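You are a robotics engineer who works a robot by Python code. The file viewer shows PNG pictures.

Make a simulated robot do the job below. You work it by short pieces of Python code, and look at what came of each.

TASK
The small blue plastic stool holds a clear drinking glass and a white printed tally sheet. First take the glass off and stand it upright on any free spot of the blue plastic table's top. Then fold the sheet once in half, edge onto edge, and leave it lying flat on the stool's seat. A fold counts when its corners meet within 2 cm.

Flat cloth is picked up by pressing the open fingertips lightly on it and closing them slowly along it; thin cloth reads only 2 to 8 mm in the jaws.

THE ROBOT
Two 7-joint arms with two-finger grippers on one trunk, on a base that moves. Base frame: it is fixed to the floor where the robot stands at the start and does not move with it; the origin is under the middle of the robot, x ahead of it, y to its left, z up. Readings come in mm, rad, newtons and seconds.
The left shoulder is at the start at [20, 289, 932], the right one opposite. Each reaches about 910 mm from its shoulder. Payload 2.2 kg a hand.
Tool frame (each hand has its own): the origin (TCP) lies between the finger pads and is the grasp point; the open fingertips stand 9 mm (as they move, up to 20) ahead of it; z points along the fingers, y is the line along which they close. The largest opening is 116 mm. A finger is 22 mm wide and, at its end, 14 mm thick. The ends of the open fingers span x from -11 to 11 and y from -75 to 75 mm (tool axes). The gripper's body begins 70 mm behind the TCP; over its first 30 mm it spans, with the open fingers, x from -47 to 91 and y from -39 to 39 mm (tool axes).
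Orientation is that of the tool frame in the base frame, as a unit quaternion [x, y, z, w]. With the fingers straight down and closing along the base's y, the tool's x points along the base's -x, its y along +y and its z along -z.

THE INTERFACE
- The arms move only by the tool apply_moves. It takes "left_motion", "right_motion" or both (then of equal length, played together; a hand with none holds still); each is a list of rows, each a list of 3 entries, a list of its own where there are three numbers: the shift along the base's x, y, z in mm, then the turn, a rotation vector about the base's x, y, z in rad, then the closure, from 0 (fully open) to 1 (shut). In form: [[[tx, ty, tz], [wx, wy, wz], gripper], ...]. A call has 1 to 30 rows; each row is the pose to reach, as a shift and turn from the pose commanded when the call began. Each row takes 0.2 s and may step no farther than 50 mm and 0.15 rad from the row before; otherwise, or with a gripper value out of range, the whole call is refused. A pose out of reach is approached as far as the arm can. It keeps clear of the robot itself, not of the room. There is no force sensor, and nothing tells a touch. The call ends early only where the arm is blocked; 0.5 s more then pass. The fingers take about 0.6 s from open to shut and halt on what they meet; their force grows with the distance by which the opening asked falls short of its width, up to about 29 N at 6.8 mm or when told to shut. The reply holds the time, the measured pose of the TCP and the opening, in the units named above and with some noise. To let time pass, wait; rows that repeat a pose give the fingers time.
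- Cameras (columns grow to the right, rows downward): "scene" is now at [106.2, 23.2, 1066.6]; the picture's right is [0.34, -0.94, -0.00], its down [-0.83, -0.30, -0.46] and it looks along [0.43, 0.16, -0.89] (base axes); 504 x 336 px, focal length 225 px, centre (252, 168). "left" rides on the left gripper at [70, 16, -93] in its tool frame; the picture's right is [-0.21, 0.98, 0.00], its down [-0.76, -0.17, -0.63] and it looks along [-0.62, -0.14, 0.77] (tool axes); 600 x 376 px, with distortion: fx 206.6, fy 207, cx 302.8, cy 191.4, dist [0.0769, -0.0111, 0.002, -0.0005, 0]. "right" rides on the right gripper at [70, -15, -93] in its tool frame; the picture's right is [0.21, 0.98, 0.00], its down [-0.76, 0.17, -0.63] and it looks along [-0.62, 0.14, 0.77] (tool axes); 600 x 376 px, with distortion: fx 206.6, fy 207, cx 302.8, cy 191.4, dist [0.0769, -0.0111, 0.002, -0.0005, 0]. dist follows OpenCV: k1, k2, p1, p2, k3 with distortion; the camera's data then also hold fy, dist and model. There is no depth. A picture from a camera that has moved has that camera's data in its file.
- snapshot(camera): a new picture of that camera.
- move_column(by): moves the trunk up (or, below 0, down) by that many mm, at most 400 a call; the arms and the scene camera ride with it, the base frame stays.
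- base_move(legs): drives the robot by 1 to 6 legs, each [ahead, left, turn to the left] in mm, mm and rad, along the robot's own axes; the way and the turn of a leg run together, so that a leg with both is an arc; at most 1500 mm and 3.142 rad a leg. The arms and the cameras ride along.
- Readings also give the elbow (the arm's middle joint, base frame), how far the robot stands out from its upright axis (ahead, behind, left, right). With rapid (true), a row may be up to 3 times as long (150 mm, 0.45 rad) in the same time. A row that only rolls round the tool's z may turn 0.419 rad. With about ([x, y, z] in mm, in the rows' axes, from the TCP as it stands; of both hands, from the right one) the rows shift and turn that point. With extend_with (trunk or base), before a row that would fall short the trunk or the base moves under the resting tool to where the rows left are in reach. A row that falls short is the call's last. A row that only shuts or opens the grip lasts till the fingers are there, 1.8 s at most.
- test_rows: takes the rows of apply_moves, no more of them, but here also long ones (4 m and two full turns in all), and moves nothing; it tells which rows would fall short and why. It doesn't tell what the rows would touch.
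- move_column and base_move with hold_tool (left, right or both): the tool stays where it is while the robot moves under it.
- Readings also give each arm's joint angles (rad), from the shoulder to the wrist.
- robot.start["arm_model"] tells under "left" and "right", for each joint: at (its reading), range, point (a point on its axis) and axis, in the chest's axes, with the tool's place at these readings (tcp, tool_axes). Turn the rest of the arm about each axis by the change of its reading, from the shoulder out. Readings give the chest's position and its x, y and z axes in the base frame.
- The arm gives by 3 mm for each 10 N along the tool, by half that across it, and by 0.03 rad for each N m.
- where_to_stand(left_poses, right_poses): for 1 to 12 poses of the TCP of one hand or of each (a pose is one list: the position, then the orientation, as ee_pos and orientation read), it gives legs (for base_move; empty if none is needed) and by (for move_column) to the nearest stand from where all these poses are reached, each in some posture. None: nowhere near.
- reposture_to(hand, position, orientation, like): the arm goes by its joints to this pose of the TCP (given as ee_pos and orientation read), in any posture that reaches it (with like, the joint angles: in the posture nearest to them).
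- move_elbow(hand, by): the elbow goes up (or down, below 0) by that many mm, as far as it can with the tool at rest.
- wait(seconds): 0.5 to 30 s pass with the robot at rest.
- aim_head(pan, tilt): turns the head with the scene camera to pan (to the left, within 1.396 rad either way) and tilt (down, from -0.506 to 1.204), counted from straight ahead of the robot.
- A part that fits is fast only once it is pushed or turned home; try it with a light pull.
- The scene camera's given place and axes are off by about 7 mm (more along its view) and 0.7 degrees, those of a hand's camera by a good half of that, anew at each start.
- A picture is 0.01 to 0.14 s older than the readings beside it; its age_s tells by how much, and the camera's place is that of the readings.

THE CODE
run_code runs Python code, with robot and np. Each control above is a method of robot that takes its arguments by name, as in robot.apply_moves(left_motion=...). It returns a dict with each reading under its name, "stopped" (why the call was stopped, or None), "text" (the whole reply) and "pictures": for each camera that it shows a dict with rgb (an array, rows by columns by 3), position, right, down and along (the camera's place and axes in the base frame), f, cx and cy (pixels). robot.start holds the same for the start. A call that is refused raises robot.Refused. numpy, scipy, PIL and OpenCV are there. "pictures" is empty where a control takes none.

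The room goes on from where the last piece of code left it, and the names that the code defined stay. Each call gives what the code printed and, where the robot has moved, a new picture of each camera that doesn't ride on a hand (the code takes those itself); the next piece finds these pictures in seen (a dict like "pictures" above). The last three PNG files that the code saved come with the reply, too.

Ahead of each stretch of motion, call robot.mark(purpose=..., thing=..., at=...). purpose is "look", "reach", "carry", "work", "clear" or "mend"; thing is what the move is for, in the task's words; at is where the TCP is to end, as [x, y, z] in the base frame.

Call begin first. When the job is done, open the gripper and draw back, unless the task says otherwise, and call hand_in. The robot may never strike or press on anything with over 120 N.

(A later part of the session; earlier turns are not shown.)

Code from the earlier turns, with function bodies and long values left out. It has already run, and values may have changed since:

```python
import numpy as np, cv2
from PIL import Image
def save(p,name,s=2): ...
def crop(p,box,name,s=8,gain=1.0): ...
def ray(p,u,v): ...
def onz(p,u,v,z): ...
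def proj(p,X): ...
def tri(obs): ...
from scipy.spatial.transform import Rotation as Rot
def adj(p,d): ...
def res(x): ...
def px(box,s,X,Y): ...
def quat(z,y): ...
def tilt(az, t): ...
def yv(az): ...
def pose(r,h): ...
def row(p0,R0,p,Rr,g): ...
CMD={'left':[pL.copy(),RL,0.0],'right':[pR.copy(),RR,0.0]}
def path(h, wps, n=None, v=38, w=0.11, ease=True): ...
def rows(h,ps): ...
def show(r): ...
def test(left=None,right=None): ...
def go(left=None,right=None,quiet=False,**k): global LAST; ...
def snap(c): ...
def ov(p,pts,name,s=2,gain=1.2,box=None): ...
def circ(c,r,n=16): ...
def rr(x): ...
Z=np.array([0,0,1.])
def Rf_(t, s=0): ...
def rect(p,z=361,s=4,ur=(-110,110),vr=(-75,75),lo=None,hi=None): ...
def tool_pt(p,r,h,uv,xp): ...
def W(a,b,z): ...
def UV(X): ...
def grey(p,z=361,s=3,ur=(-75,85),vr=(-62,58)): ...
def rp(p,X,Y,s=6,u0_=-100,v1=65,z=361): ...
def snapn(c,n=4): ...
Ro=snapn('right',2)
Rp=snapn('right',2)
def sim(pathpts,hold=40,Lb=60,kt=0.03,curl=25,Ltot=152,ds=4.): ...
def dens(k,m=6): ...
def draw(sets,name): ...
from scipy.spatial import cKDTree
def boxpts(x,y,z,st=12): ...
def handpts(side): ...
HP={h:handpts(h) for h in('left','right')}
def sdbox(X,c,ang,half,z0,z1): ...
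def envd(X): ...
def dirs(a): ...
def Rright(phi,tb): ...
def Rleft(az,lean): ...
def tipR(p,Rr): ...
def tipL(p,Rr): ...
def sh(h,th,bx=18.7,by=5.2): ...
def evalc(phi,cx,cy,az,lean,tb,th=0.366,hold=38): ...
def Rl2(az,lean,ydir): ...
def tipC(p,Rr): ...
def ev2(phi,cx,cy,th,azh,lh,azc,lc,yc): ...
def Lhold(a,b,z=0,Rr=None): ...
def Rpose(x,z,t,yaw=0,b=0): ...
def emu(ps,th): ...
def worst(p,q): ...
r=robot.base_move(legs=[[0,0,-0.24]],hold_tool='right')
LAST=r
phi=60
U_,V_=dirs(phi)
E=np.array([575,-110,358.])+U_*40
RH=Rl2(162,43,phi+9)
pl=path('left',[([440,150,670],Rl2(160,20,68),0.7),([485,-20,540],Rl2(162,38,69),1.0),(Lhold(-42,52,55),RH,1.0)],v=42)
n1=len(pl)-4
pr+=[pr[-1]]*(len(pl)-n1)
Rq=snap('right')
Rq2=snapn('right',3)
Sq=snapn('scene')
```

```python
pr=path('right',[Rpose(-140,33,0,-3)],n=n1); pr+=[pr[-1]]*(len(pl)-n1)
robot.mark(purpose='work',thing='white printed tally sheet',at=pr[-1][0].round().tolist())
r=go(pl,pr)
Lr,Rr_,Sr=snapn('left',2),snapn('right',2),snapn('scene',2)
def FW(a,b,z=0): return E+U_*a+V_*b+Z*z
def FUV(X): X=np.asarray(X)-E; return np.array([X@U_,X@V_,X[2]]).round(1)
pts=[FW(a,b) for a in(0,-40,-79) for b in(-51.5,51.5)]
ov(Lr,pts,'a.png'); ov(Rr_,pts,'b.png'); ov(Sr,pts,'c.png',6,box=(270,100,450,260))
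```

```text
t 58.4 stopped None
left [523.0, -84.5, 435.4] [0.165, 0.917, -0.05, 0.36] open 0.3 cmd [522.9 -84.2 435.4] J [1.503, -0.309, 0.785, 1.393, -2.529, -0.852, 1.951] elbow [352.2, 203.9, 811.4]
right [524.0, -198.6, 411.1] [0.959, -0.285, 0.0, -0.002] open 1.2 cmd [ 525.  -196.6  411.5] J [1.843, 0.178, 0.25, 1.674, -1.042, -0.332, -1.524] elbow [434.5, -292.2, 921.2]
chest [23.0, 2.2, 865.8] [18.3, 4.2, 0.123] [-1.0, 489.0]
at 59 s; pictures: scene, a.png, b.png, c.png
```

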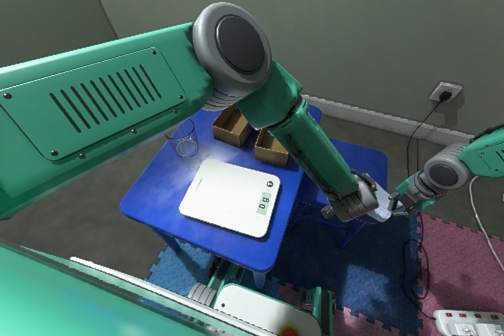

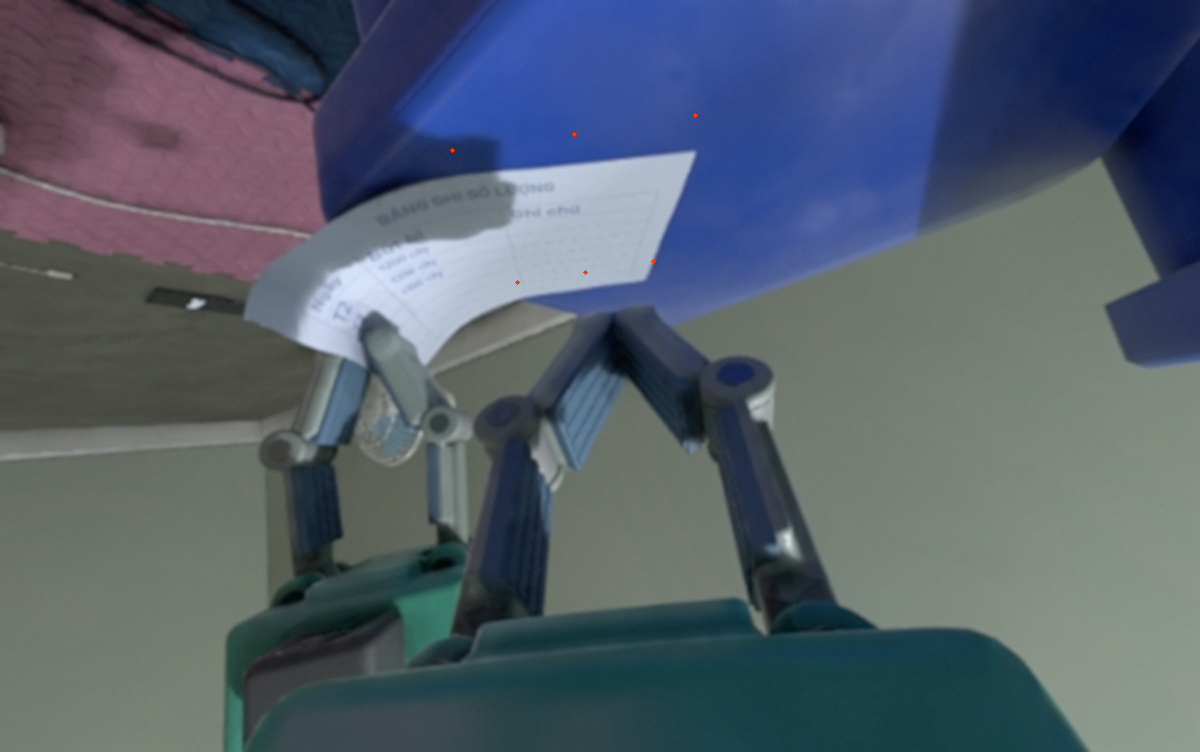

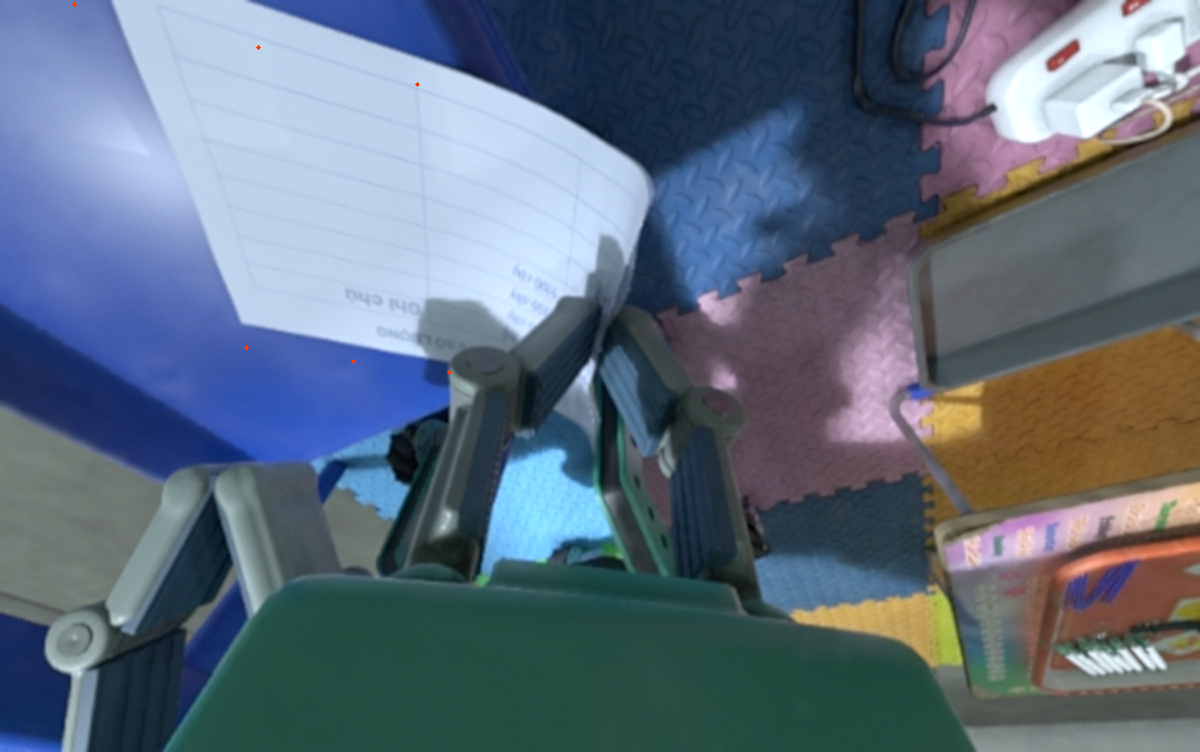

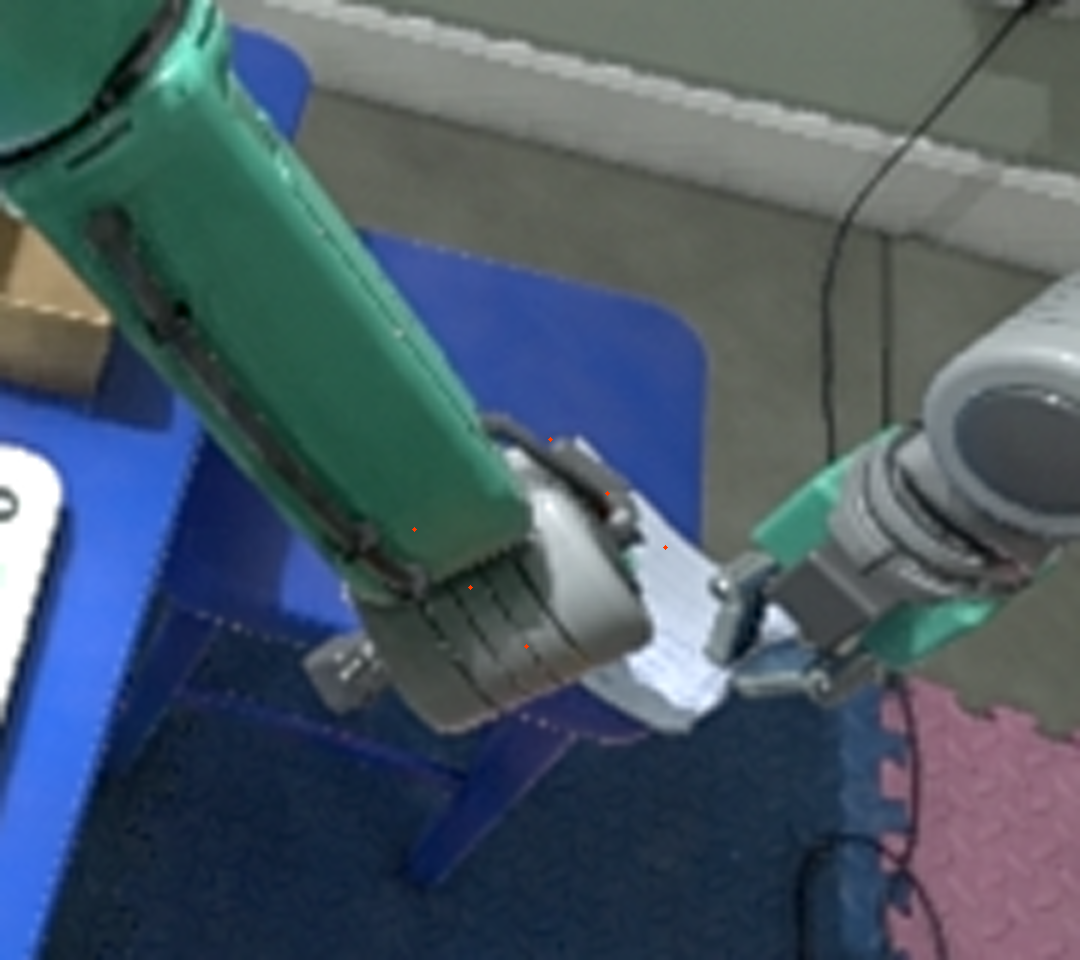

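```python
def rectF(p,z=358,s=5,ur=(-170,50),vr=(-110,90),lo=None,hi=None):
    A,B=np.meshgrid(np.arange(ur[0],ur[1],1/s),np.arange(vr[1],vr[0],-1/s))
    X=np.array([E[0],E[1],z])+A[...,None]*U_+B[...,None]*V_
    m=proj(p,X.reshape(-1,3)).T.reshape(*A.shape,2).astype(np.float32)
    im=cv2.remap(np.asarray(p['rgb']).astype(np.uint8),m[...,0],m[...,1],cv2.INTER_CUBIC)
    if lo is not None: im=np.clip((im.astype(float)-lo)*255/(hi-lo),0,255).astype(np.uint8)
    for a in range(-200,201,20):
        X_=int((a-ur[0])*s); cv2.line(im,(X_,0),(X_,8),(255,255,0),1); cv2.putText(im,str(a),(X_-10,20),0,0.35,(255,255,0),1)
        Y_=int((vr[1]-a)*s); cv2.line(im,(0,Y_),(8,Y_),(255,255,0),1); cv2.putText(im,str(a),(10,Y_+4),0,0.35,(255,255,0),1)
    return im
h2=lambda *q:px((0,0),2,*q)
X,e=tri([(Lr,*h2(696,151)),(Rr_,*h2(242,323))]); print('far-left',X,FUV(X),e)
for n,p,q in [('L fl',Lr,(696,151)),('L fr',Lr,(647,280)),('R fl',Rr_,(242,323)),('R edge',Rr_,(113,0)),('R right',Rr_,(250,0)),('R right',Rr_,(400,48)),('R left',Rr_,(400,353)),('seat',Rr_,(485,5)),('seat',Rr_,(528,95)),('seatflat',Rr_,(455,0))]:
    X=onz(p,*h2(*q),358); print(n,X.round(1),FUV(X))
Image.fromarray(rectF(Rr_)).save('a.png'); Image.fromarray(rectF(Lr)).save('b.png')
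```

```text
far-left [561.1 -55.6 359.1] [ 0.2 39.2  1.1] [3.0, 3.0]
L fl [566.9 -54.4 358. ] [ 4.1 34.9  0. ]
L fr [ 661.9 -115.   358. ] [ -0.9 -77.8   0. ]
R fl [559.7 -58.3 358. ] [-2.9 39.1  0. ]
R edge [ 637.2 -110.7  358. ] [ -9.5 -54.2   0. ]
R right [ 626.9 -141.6  358. ] [-41.5 -60.7   0. ]
R right [ 607.8 -170.3  358. ] [-75.8 -58.5   0. ]
R left [ 527.2 -104.8  358. ] [-59.4  44.    0. ]
seat [ 607.2 -195.9  358. ] [-98.3 -70.9   0. ]
seat [ 587.7 -197.4  358. ] [-109.4  -54.7    0. ]
seatflat [ 610.5 -189.3  358. ] [-90.9 -70.4   0. ]
at 59 s; pictures: a.png, b.png
```

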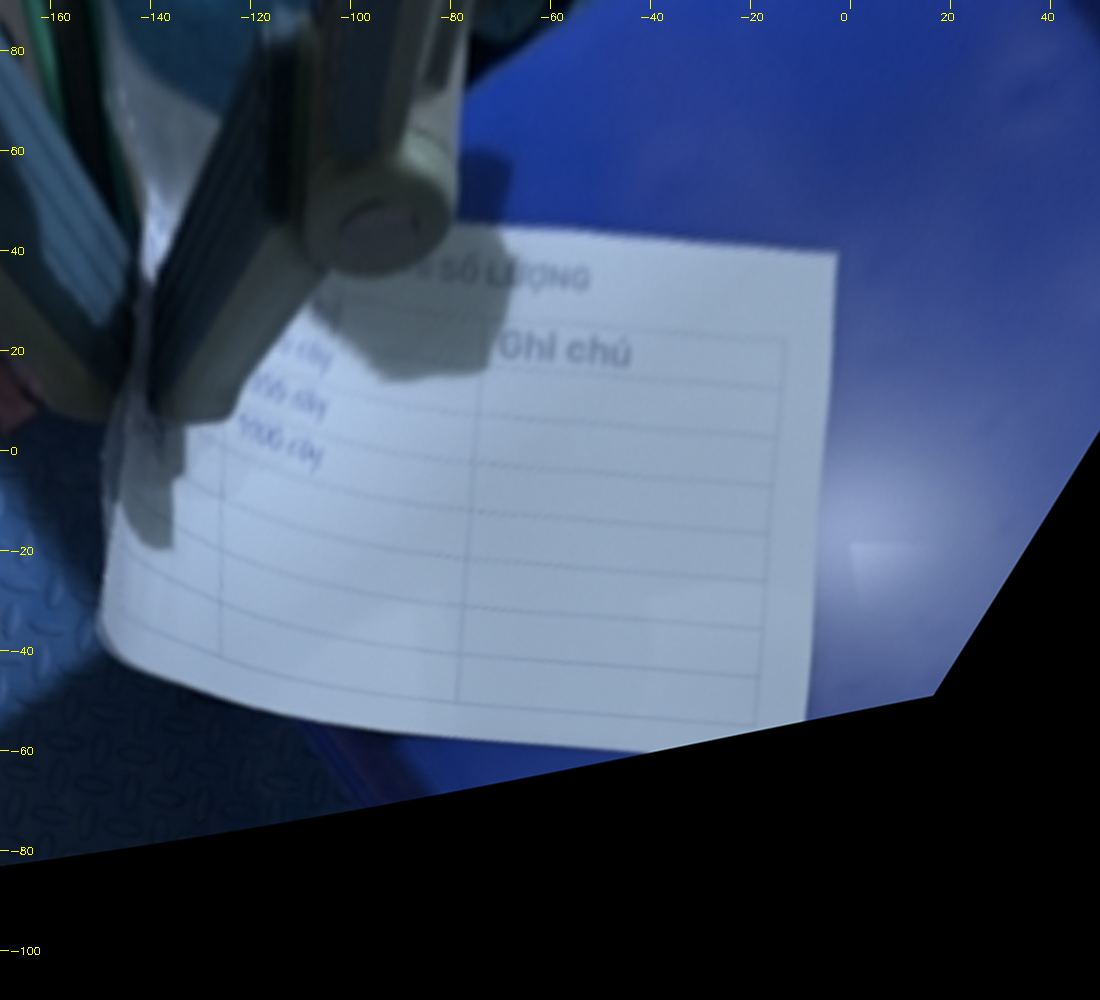

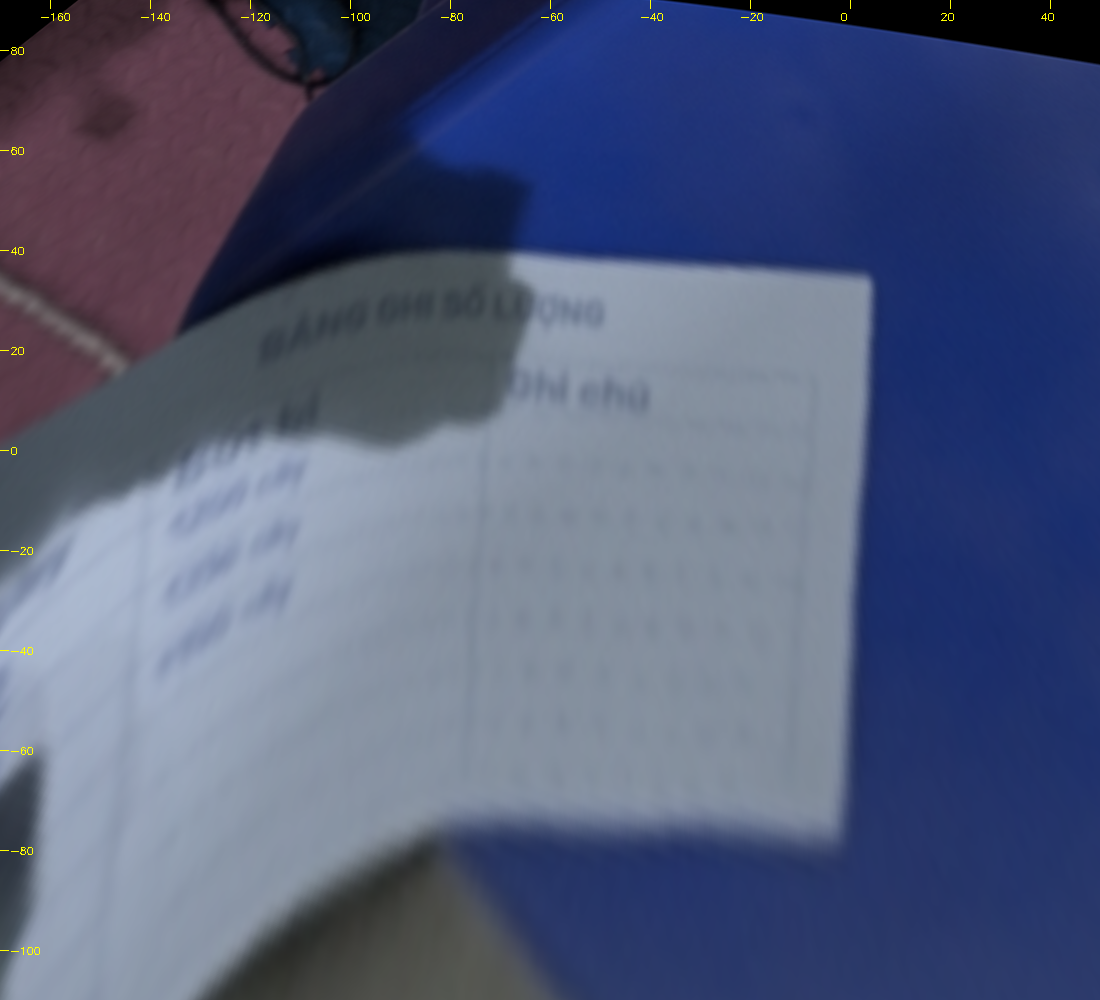

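```python
for z in(360,362,364): print(z,FUV(onz(Lr,*h2(696,151),z)),FUV(onz(Lr,*h2(647,280),z)))
E=FW(-6.4,-12.3); phi=56; U_,V_=dirs(phi); print(E)
RH=Rl2(158,43,phi+9); print(worst(Lhold(-36,43),RH),worst(Lhold(-42,72,8),RH))
robot.mark(purpose='reach',thing='white printed tally sheet',at=Lhold(-35,43,2).round().tolist())
pl=path('left',[(Lhold(-35,43,12),RH,1)],v=25)
print(test(pl+[(Lhold(-35,43,-2),RH,1)]))
r=go(pl)
Ls_,Rs_=snapn('left',2),snapn('right',2)
crop(Ls_,(170,60,420,230),'a.png',5,1.2); ov(Rs_,[],'b.png')
```

```text
360 [ 3.1 37.6  2. ] [ -1.9 -72.8   2. ]
362 [ 2.  40.3  4. ] [ -2.8 -67.8   4. ]
364 [ 0.9 43.1  6. ] [ -3.8 -62.8   6. ]
[602.45211247 -87.05154643 358.        ]
(58, array([  94.,   36., -118.]), array([418.,   1., 404.])) (43, array([  94.,   36., -118.]), array([391.,  13., 412.]))
every row is in reach
t 60.1 stopped None
left [541.0, -92.0, 392.2] [0.196, 0.91, -0.062, 0.359] open 0.3 cmd [541.3 -90.1 392.4] J [1.361, -0.304, 0.784, 1.208, -2.599, -0.738, 1.831] elbow [344.6, 203.5, 764.5]
right [524.1, -198.6, 411.1] [0.959, -0.285, 0.001, -0.003] open 1.2 cmd [ 525.  -196.6  411.5] J [1.843, 0.178, 0.248, 1.674, -1.042, -0.33, -1.524] elbow [434.5, -292.2, 921.2]
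chest [23.1, 2.2, 865.8] [18.3, 4.2, 0.123] [-1.0, 489.0]
at 60 s; pictures: scene, a.png, b.png
```

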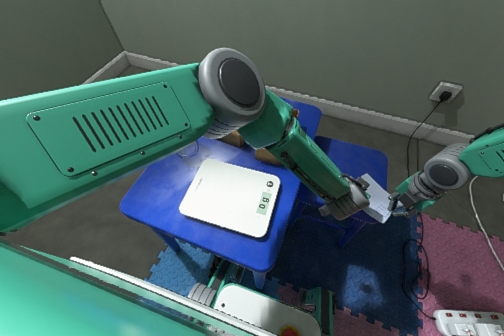

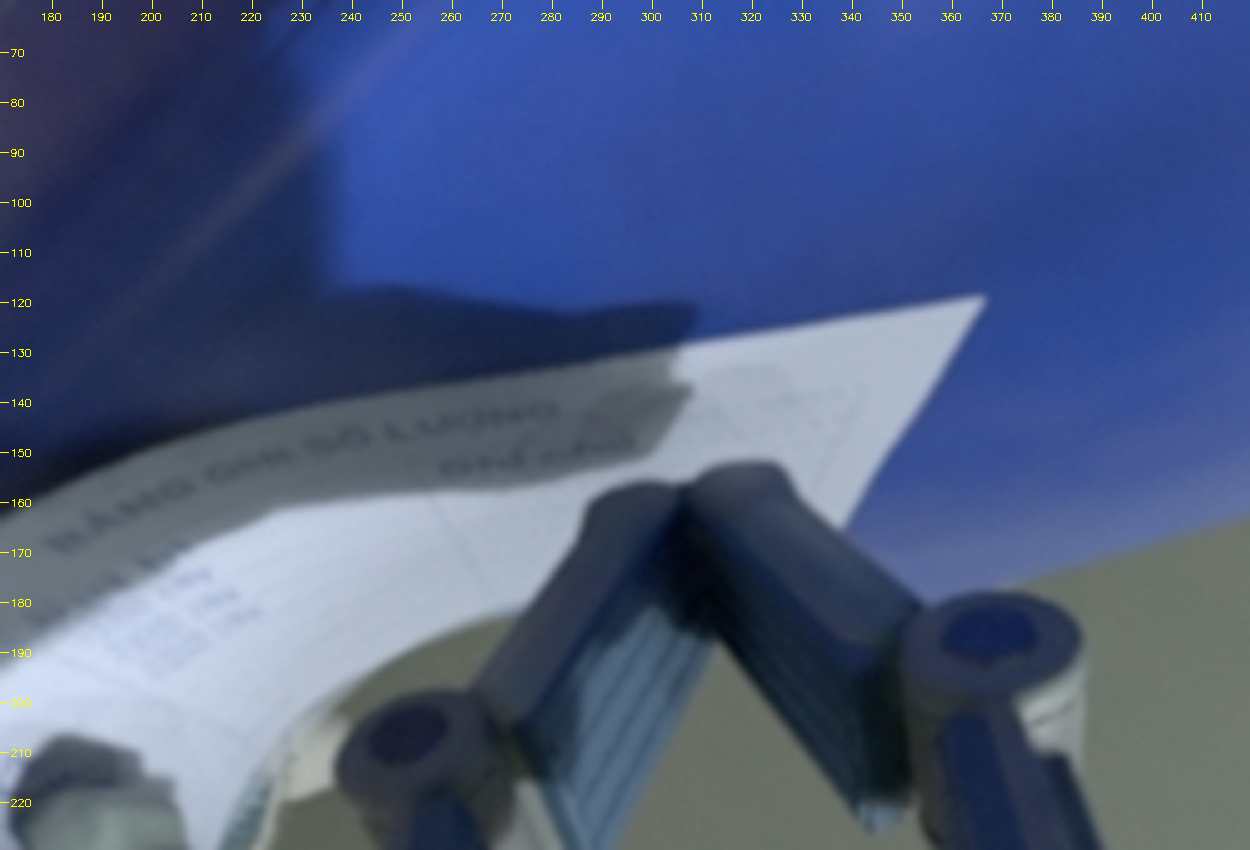

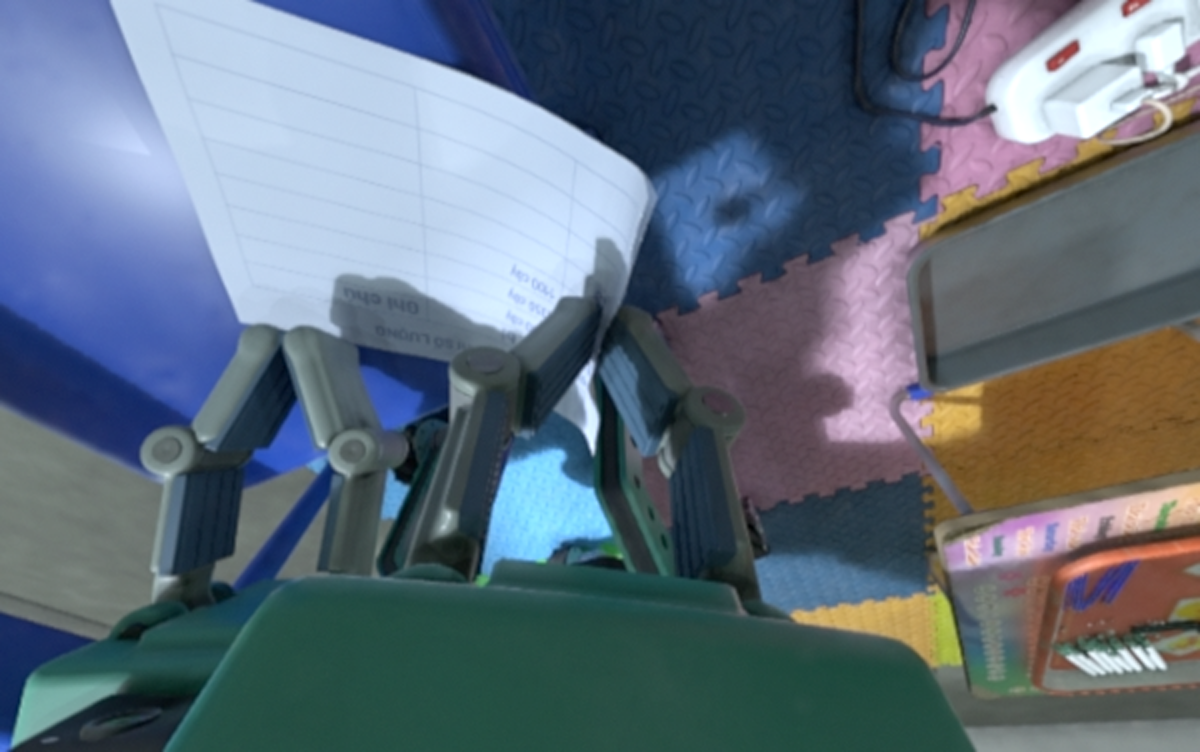

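```python
robot.mark(purpose='work',thing='white printed tally sheet',at=Lhold(-34,44,-1).round().tolist())
r=go([(Lhold(-34,44,6),RH,1),(Lhold(-34,44,2),RH,1),(Lhold(-34,44,-1.5),RH,1)])
Lt,Rt=snapn('left',2),snapn('right',2)
crop(Lt,(170,60,420,230),'a.png',5,1.2); crop(Rt,(60,100,260,260),'b.png',5,1.2)
```

```text
t 61.3 stopped None
left [539.8, -89.7, 381.4] [0.197, 0.909, -0.062, 0.361] open 0.3 cmd [541.1 -88.7 378.9] J [1.333, -0.307, 0.771, 1.18, -2.62, -0.728, 1.838] elbow [341.5, 202.2, 755.3]
right [524.0, -198.4, 411.2] [0.959, -0.285, 0.001, -0.003] open 1.2 cmd [ 525.  -196.6  411.5] J [1.843, 0.178, 0.25, 1.674, -1.042, -0.33, -1.524] elbow [434.5, -292.2, 921.2]
chest [22.7, 2.3, 865.9] [18.3, 4.2, 0.123] [-1.0, 489.0]
at 62 s; pictures: scene, a.png, b.png
```

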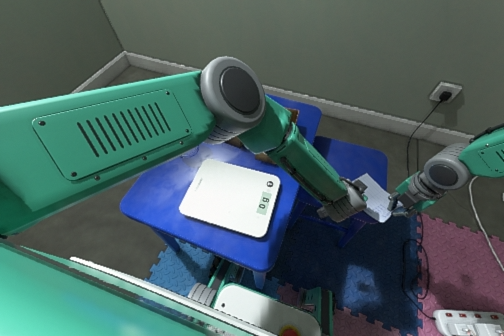

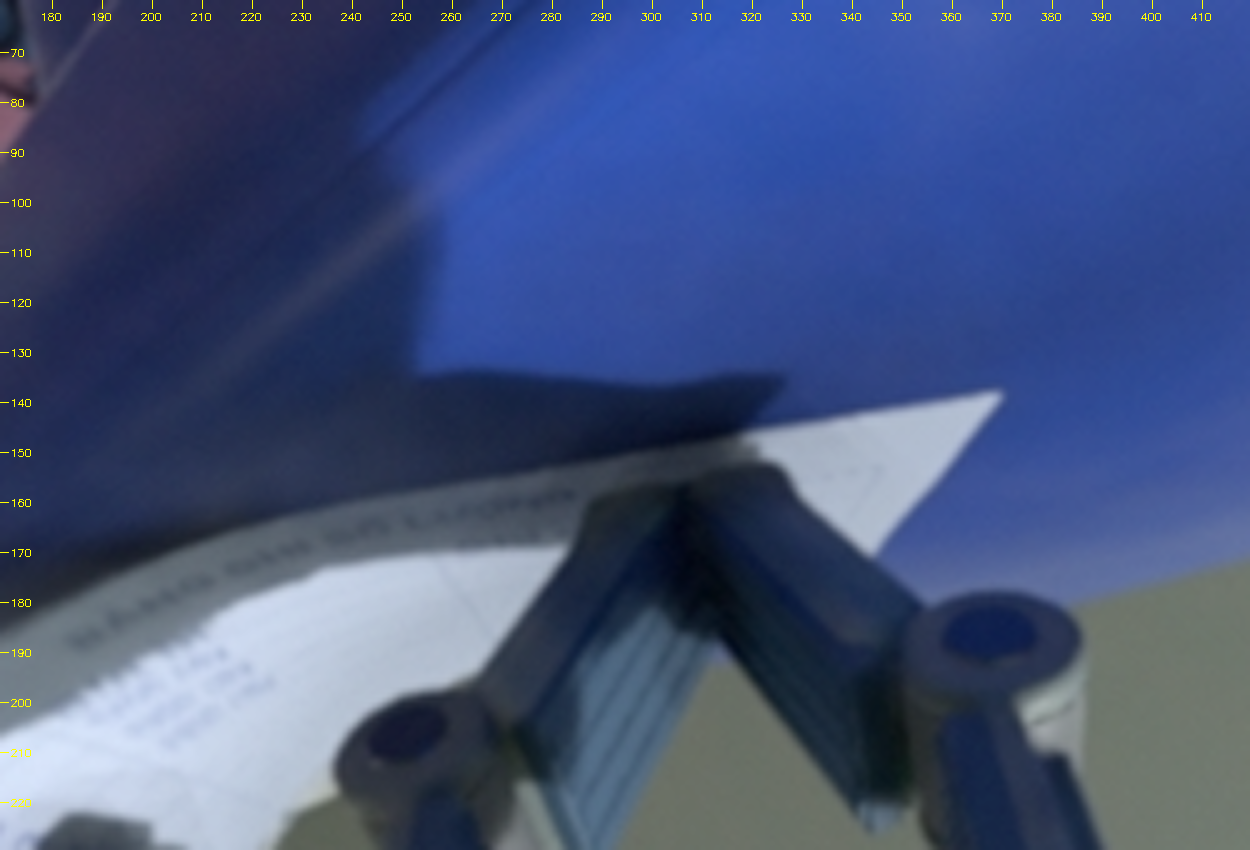

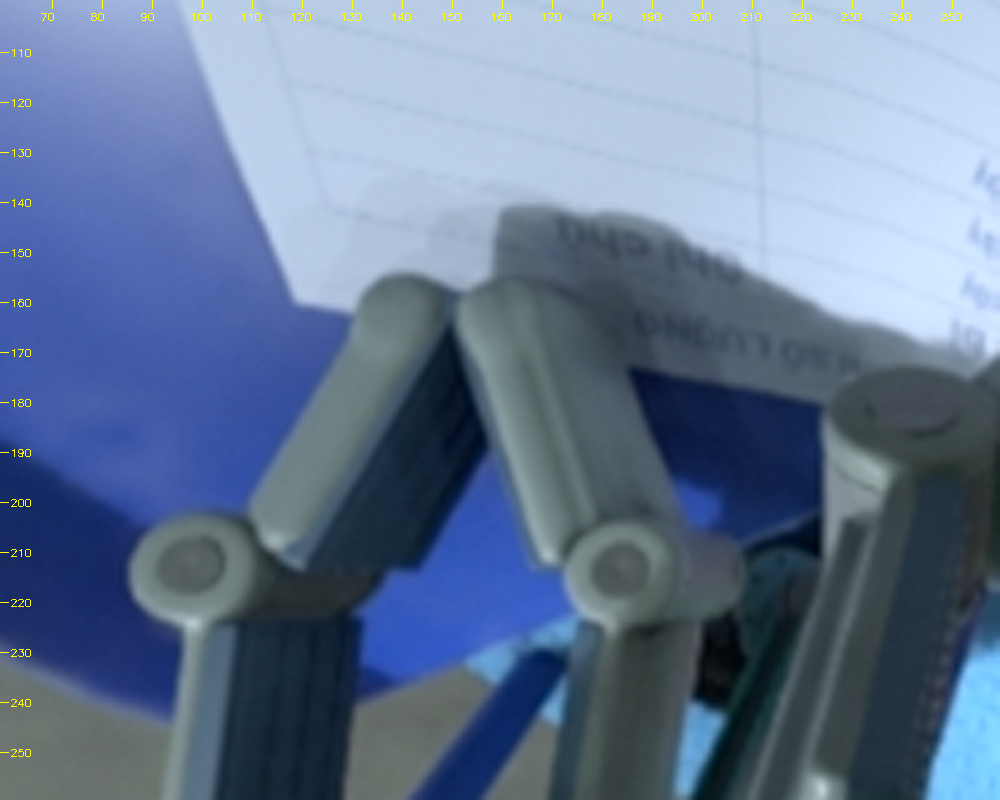

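```python
print('far-left',FUV(onz(Rt,119,160,358)),'edge',FUV(onz(Rt,95,100,358)),'tip',FUV(onz(Rt,150,158,373)),'R tcp',FUV(LAST['right_ee_pos']))
arcw=[Rpose(*a) for a in[(-113,73,8),(-72,90,16),(-33,81,22),(-10,56,22)]]
pr=path('right',arcw,v=19,w=0.08)
XL=cKDTree(CMD['left'][1].apply(HP['left'])+CMD['left'][0])
print(len(pr),test(right=pr),[round(XL.query(b[1].apply(HP['right'])+b[0])[0].min()) for b in pr])
```

```text
far-left [ 0.9 51.1  0. ] edge [1.1 5.9 0. ] tip [-31.6  32.2  15. ] R tcp [-136.2    2.8   53.2]
12 every row is in reach [44, 44, 48, 51, 52, 52, 52, 53, 53, 54, 56, 54]
at 65 s; pictures: scene
```

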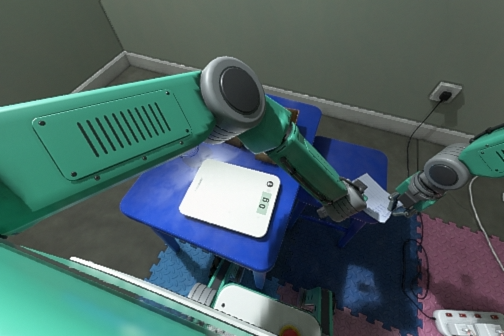

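```python
robot.mark(purpose='work',thing='white printed tally sheet',at=Rpose(-8,3,15)[0].round().tolist())
r=go(right=pr)
Lu,Ru=snapn('left',2),snapn('right',2)
ov(Lu,[],'a.png',4,box=(150,100,450,330)); ov(Ru,[],'b.png')
Su=snapn('scene',2); ov(Su,[],'c.png',6,box=(270,100,450,260))
```

```text
t 67.9 stopped None
left [539.8, -89.3, 381.4] [0.196, 0.91, -0.062, 0.36] open 0.3 cmd [541.1 -88.7 378.9] J [1.332, -0.307, 0.771, 1.18, -2.62, -0.728, 1.838] elbow [340.9, 201.6, 753.9]
right [601.0, -89.7, 432.8] [0.938, -0.288, -0.057, 0.181] open 1.2 cmd [601.2 -89.  433. ] J [1.562, -0.113, 0.452, 0.834, -0.744, -1.203, -1.792] elbow [428.1, -179.3, 825.2]
chest [23.6, 3.6, 867.2] [18.3, 4.2, 0.123] [-1.0, 489.0]
at 69 s; pictures: scene, a.png, b.png, c.png
```

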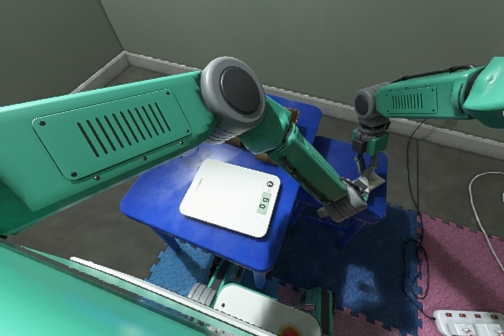

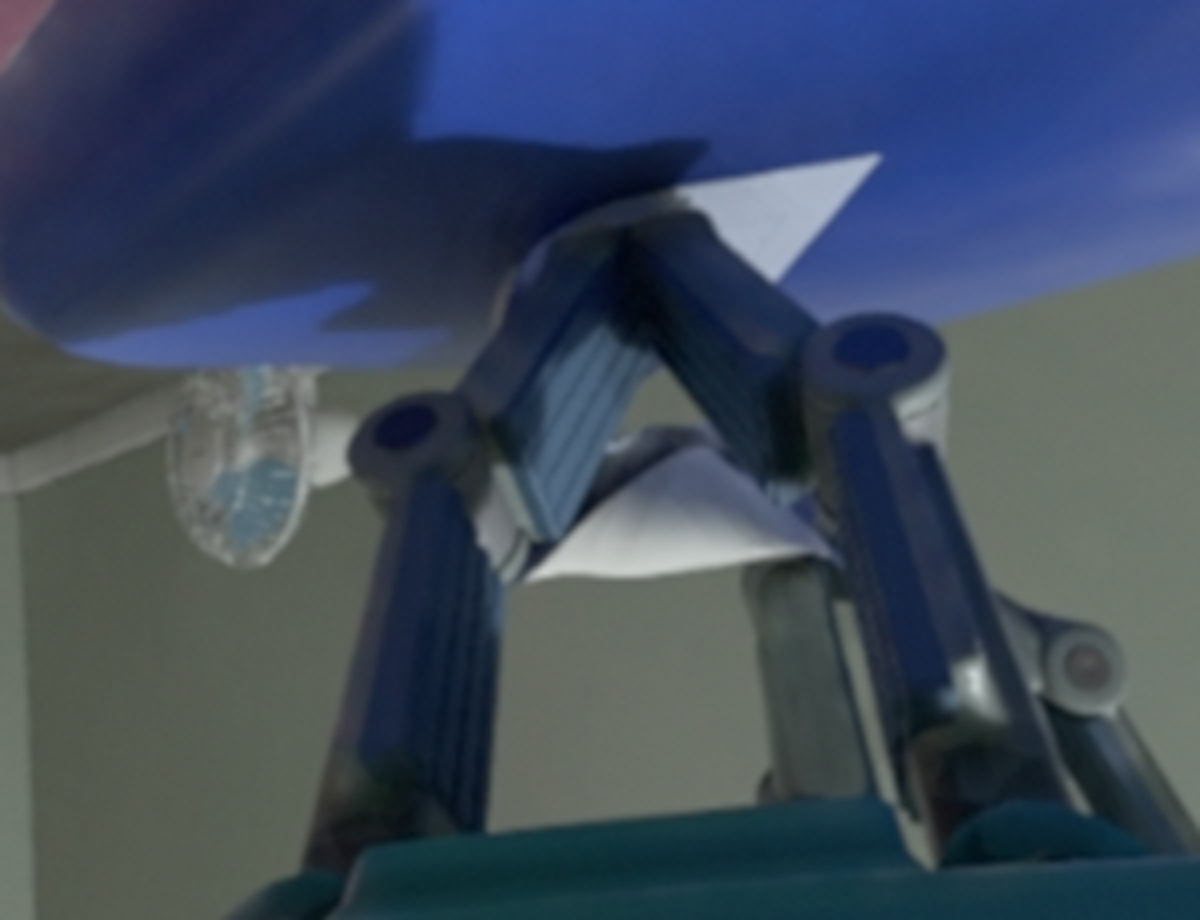

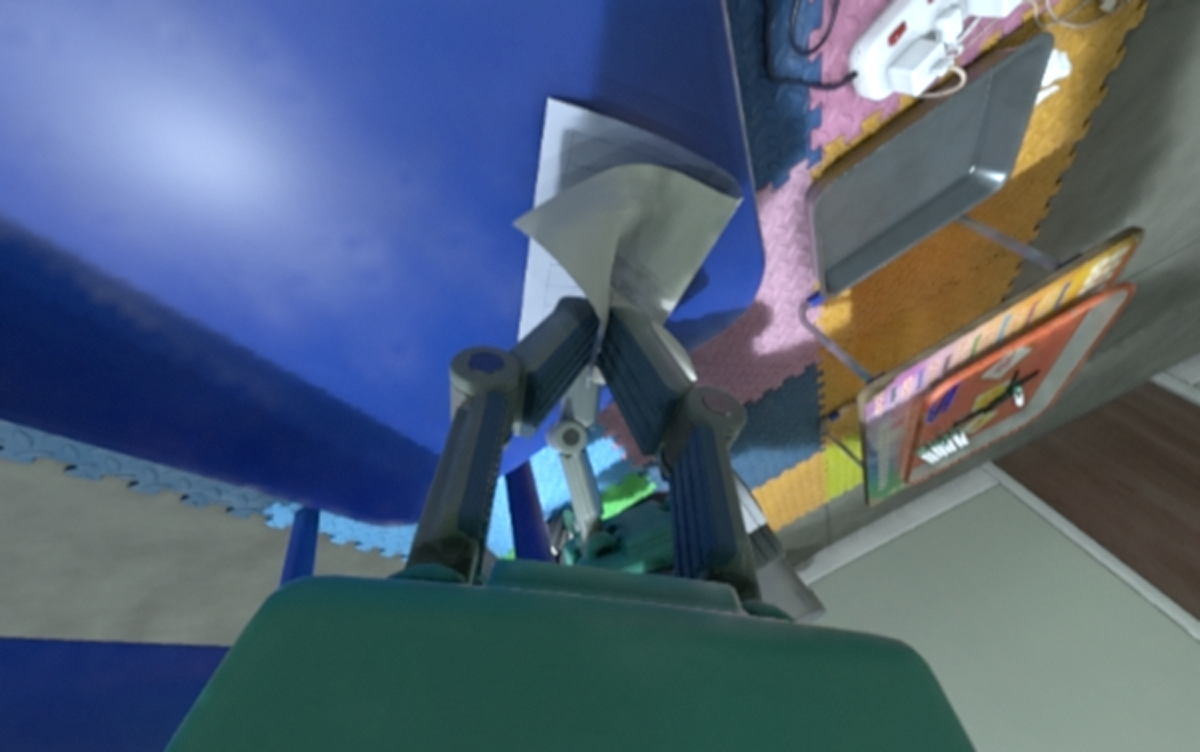

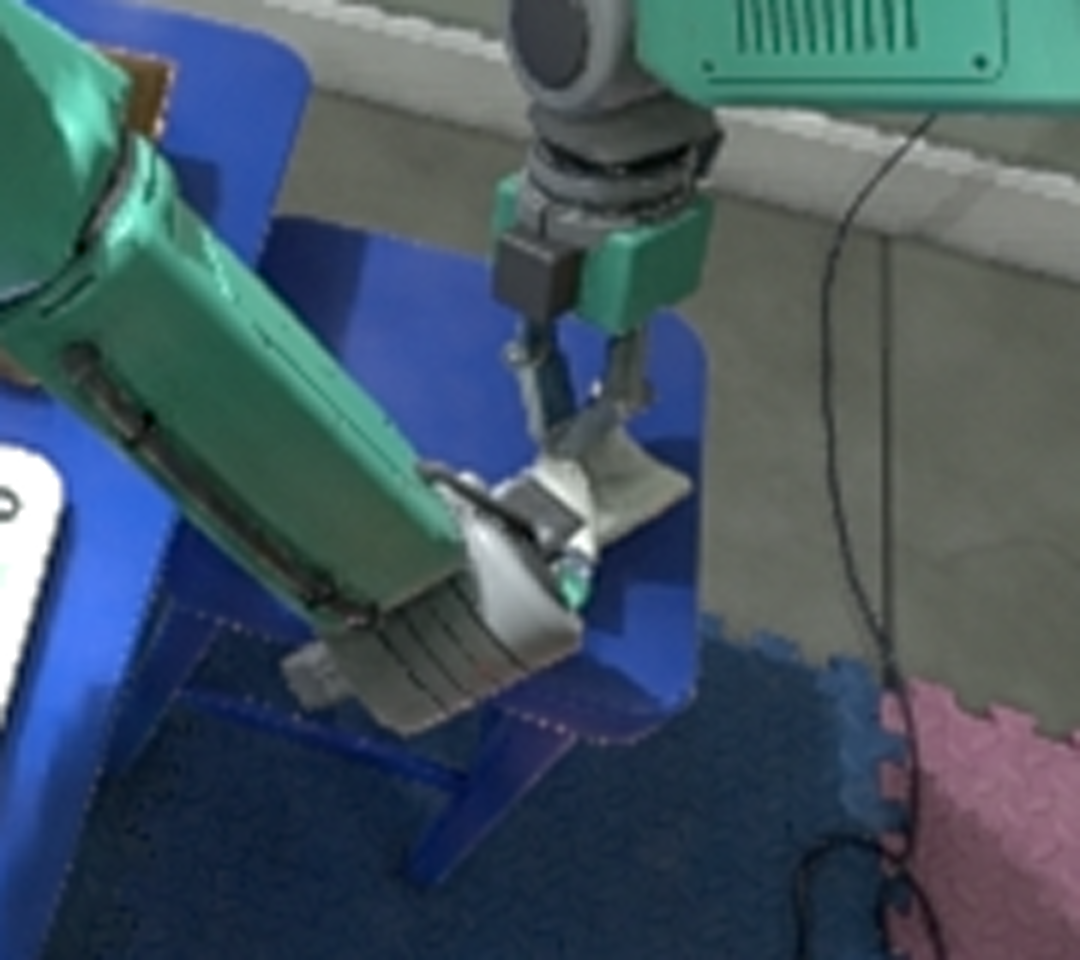

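```python
crop(Ru,(240,35,400,215),'a.png',7,1.3)
print('far-right',FUV(onz(Ru,*h2(548,97),358)),FUV(onz(Ru,*h2(518,340),358)))
print('L far-left',FUV(onz(Lu,370.3,137.8,362)),FUV(onz(Lt,370.3,137.8,362)))
print('flap right corner',[FUV(x) for x in [tri([(Ru,*h2(513,222)),(Su,270+597/6,100+385/6)])[0]]])
print('loop right',tri([(Ru,*h2(742,198)),(Su,270+692/6,100+487/6)]),FUV(tri([(Ru,*h2(742,198)),(Su,270+692/6,100+487/6)])[0]))
crop(Su,(345,150,400,210),'b.png',16,1.2)
```

```text
far-right [ -1.6 -50.6   0. ] [ 1.2 42.8  0. ]
L far-left [ 5.2 54.8  4. ] [ 5.  54.6  4. ]
flap right corner [array([ 13.3, -35.2,  56.4])]
loop right (array([ 605.7, -158.2,  402.8]), [3.5, 3.5]) [-57.2 -42.5  44.8]
at 69 s; pictures: a.png, b.png
```

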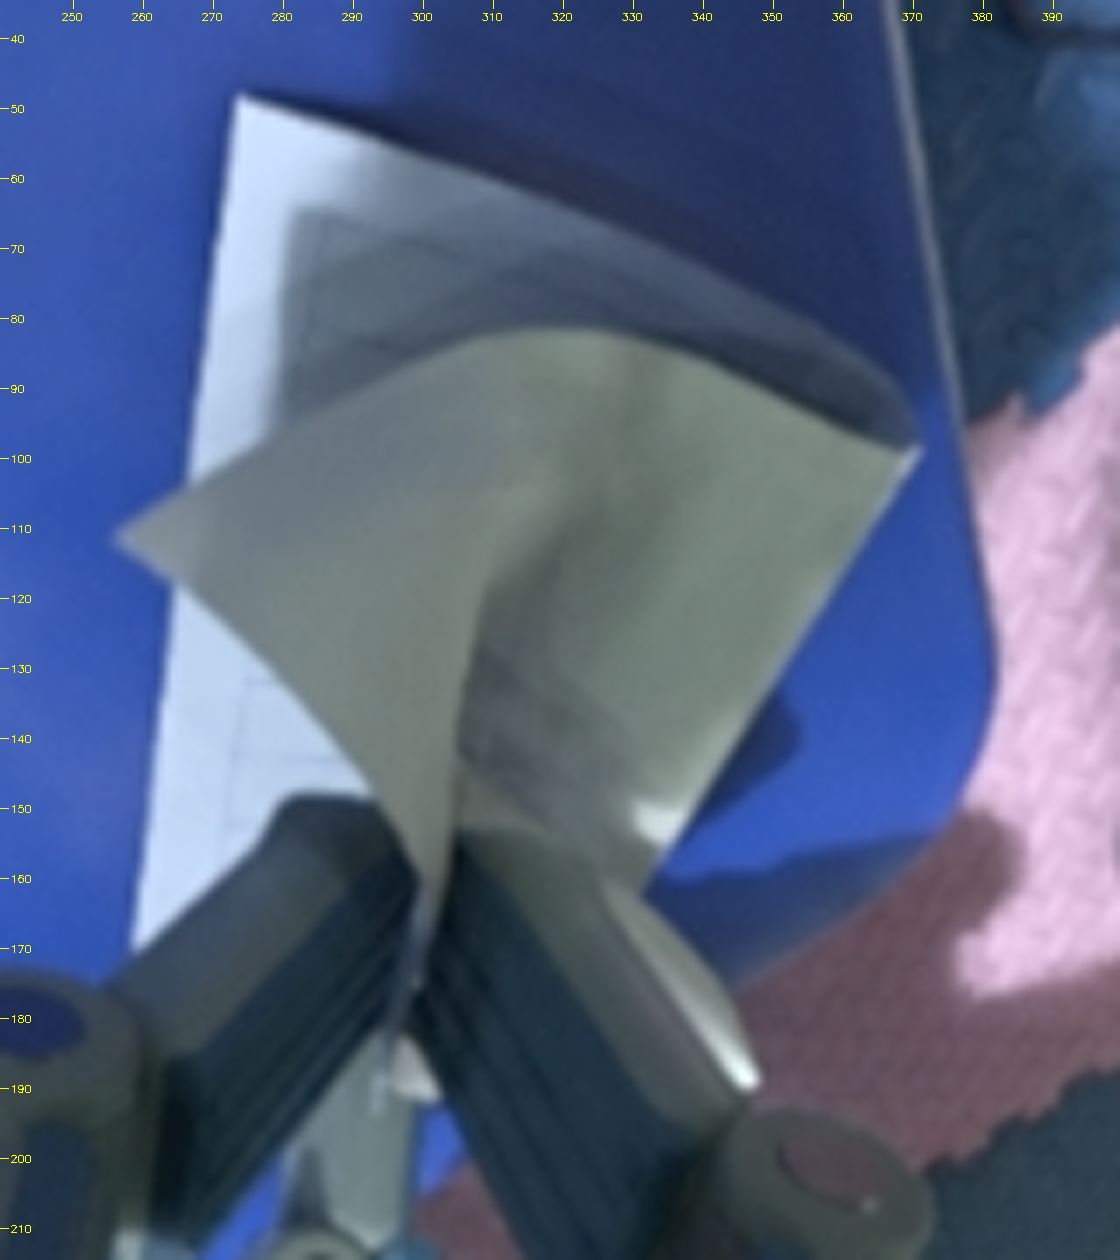

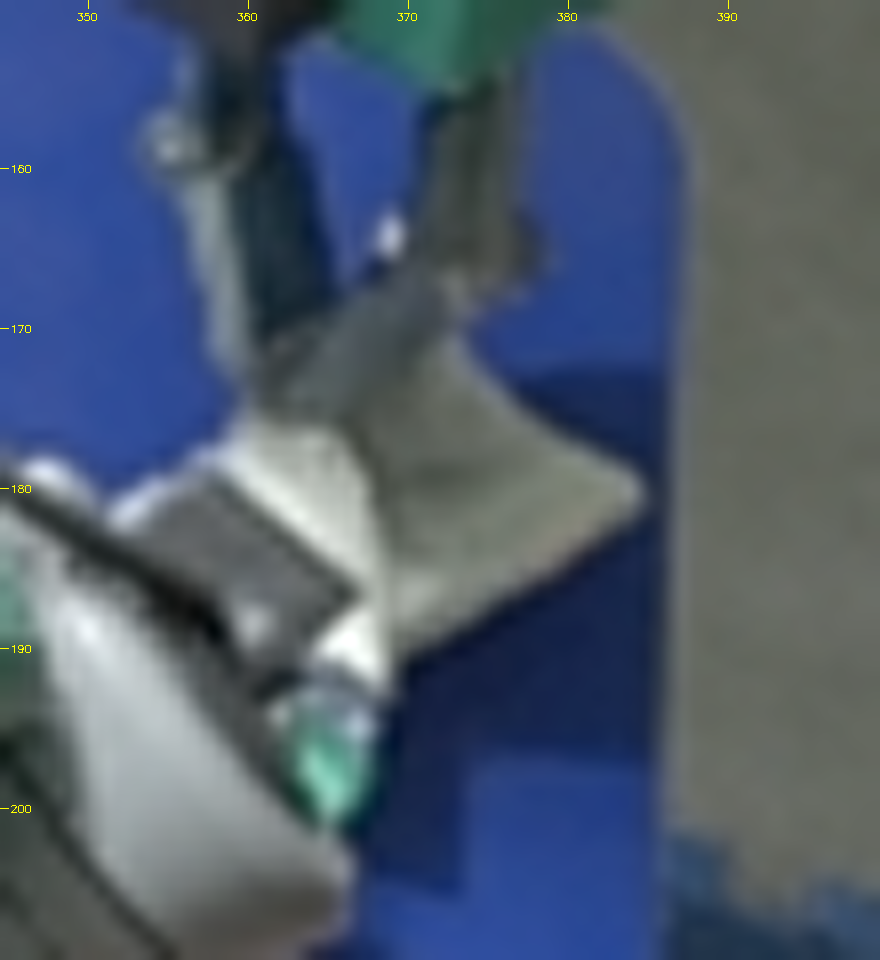

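```python
crop(Lr,(110,120,240,230),'a.png',9,1.2)
pT=np.array([524.0,-198.6,411.1]); RT=Rot.from_quat([0.959,-0.285,0.0,-0.002])
def inplane(p,uv,pT,RT,ax=1,val=0):
    o,d=ray(p,*uv); o=RT.inv().apply(o-pT); d=RT.inv().apply(d); return (o+d*(val-o[ax])/d[ax]).round(1)
for uv in [(181,182),(170,178),(160,175),(122,158),(213,183)]: print(uv,inplane(Lr,uv,pT,RT))
for P_ in [(-11,0,20),(11,0,20),(-11,-13,20),(11,-13,20),(-11,0,5)]: print(P_,proj(Lr,pT+RT.apply(P_)).round(1))
Image.fromarray(rect(Ro,z=358,s=7,ur=(-100,80),vr=(-60,60))).save('b.png')
```

```text
(181, 182) [5.9 0.  5.9]
(170, 178) [-10.7  -0.    5.5]
(160, 175) [-23.2   0.    4.7]
(122, 158) [-56.6   0.    5.9]
(213, 183) [86.4  0.  22.3]
(-11, 0, 20) [168.2 160. ]
(11, 0, 20) [182.6 167.9]
(-11, -13, 20) [186.1 157.9]
(11, -13, 20) [198.2 165.9]
(-11, 0, 5) [169.8 178.5]
at 69 s; pictures: a.png, b.png
```

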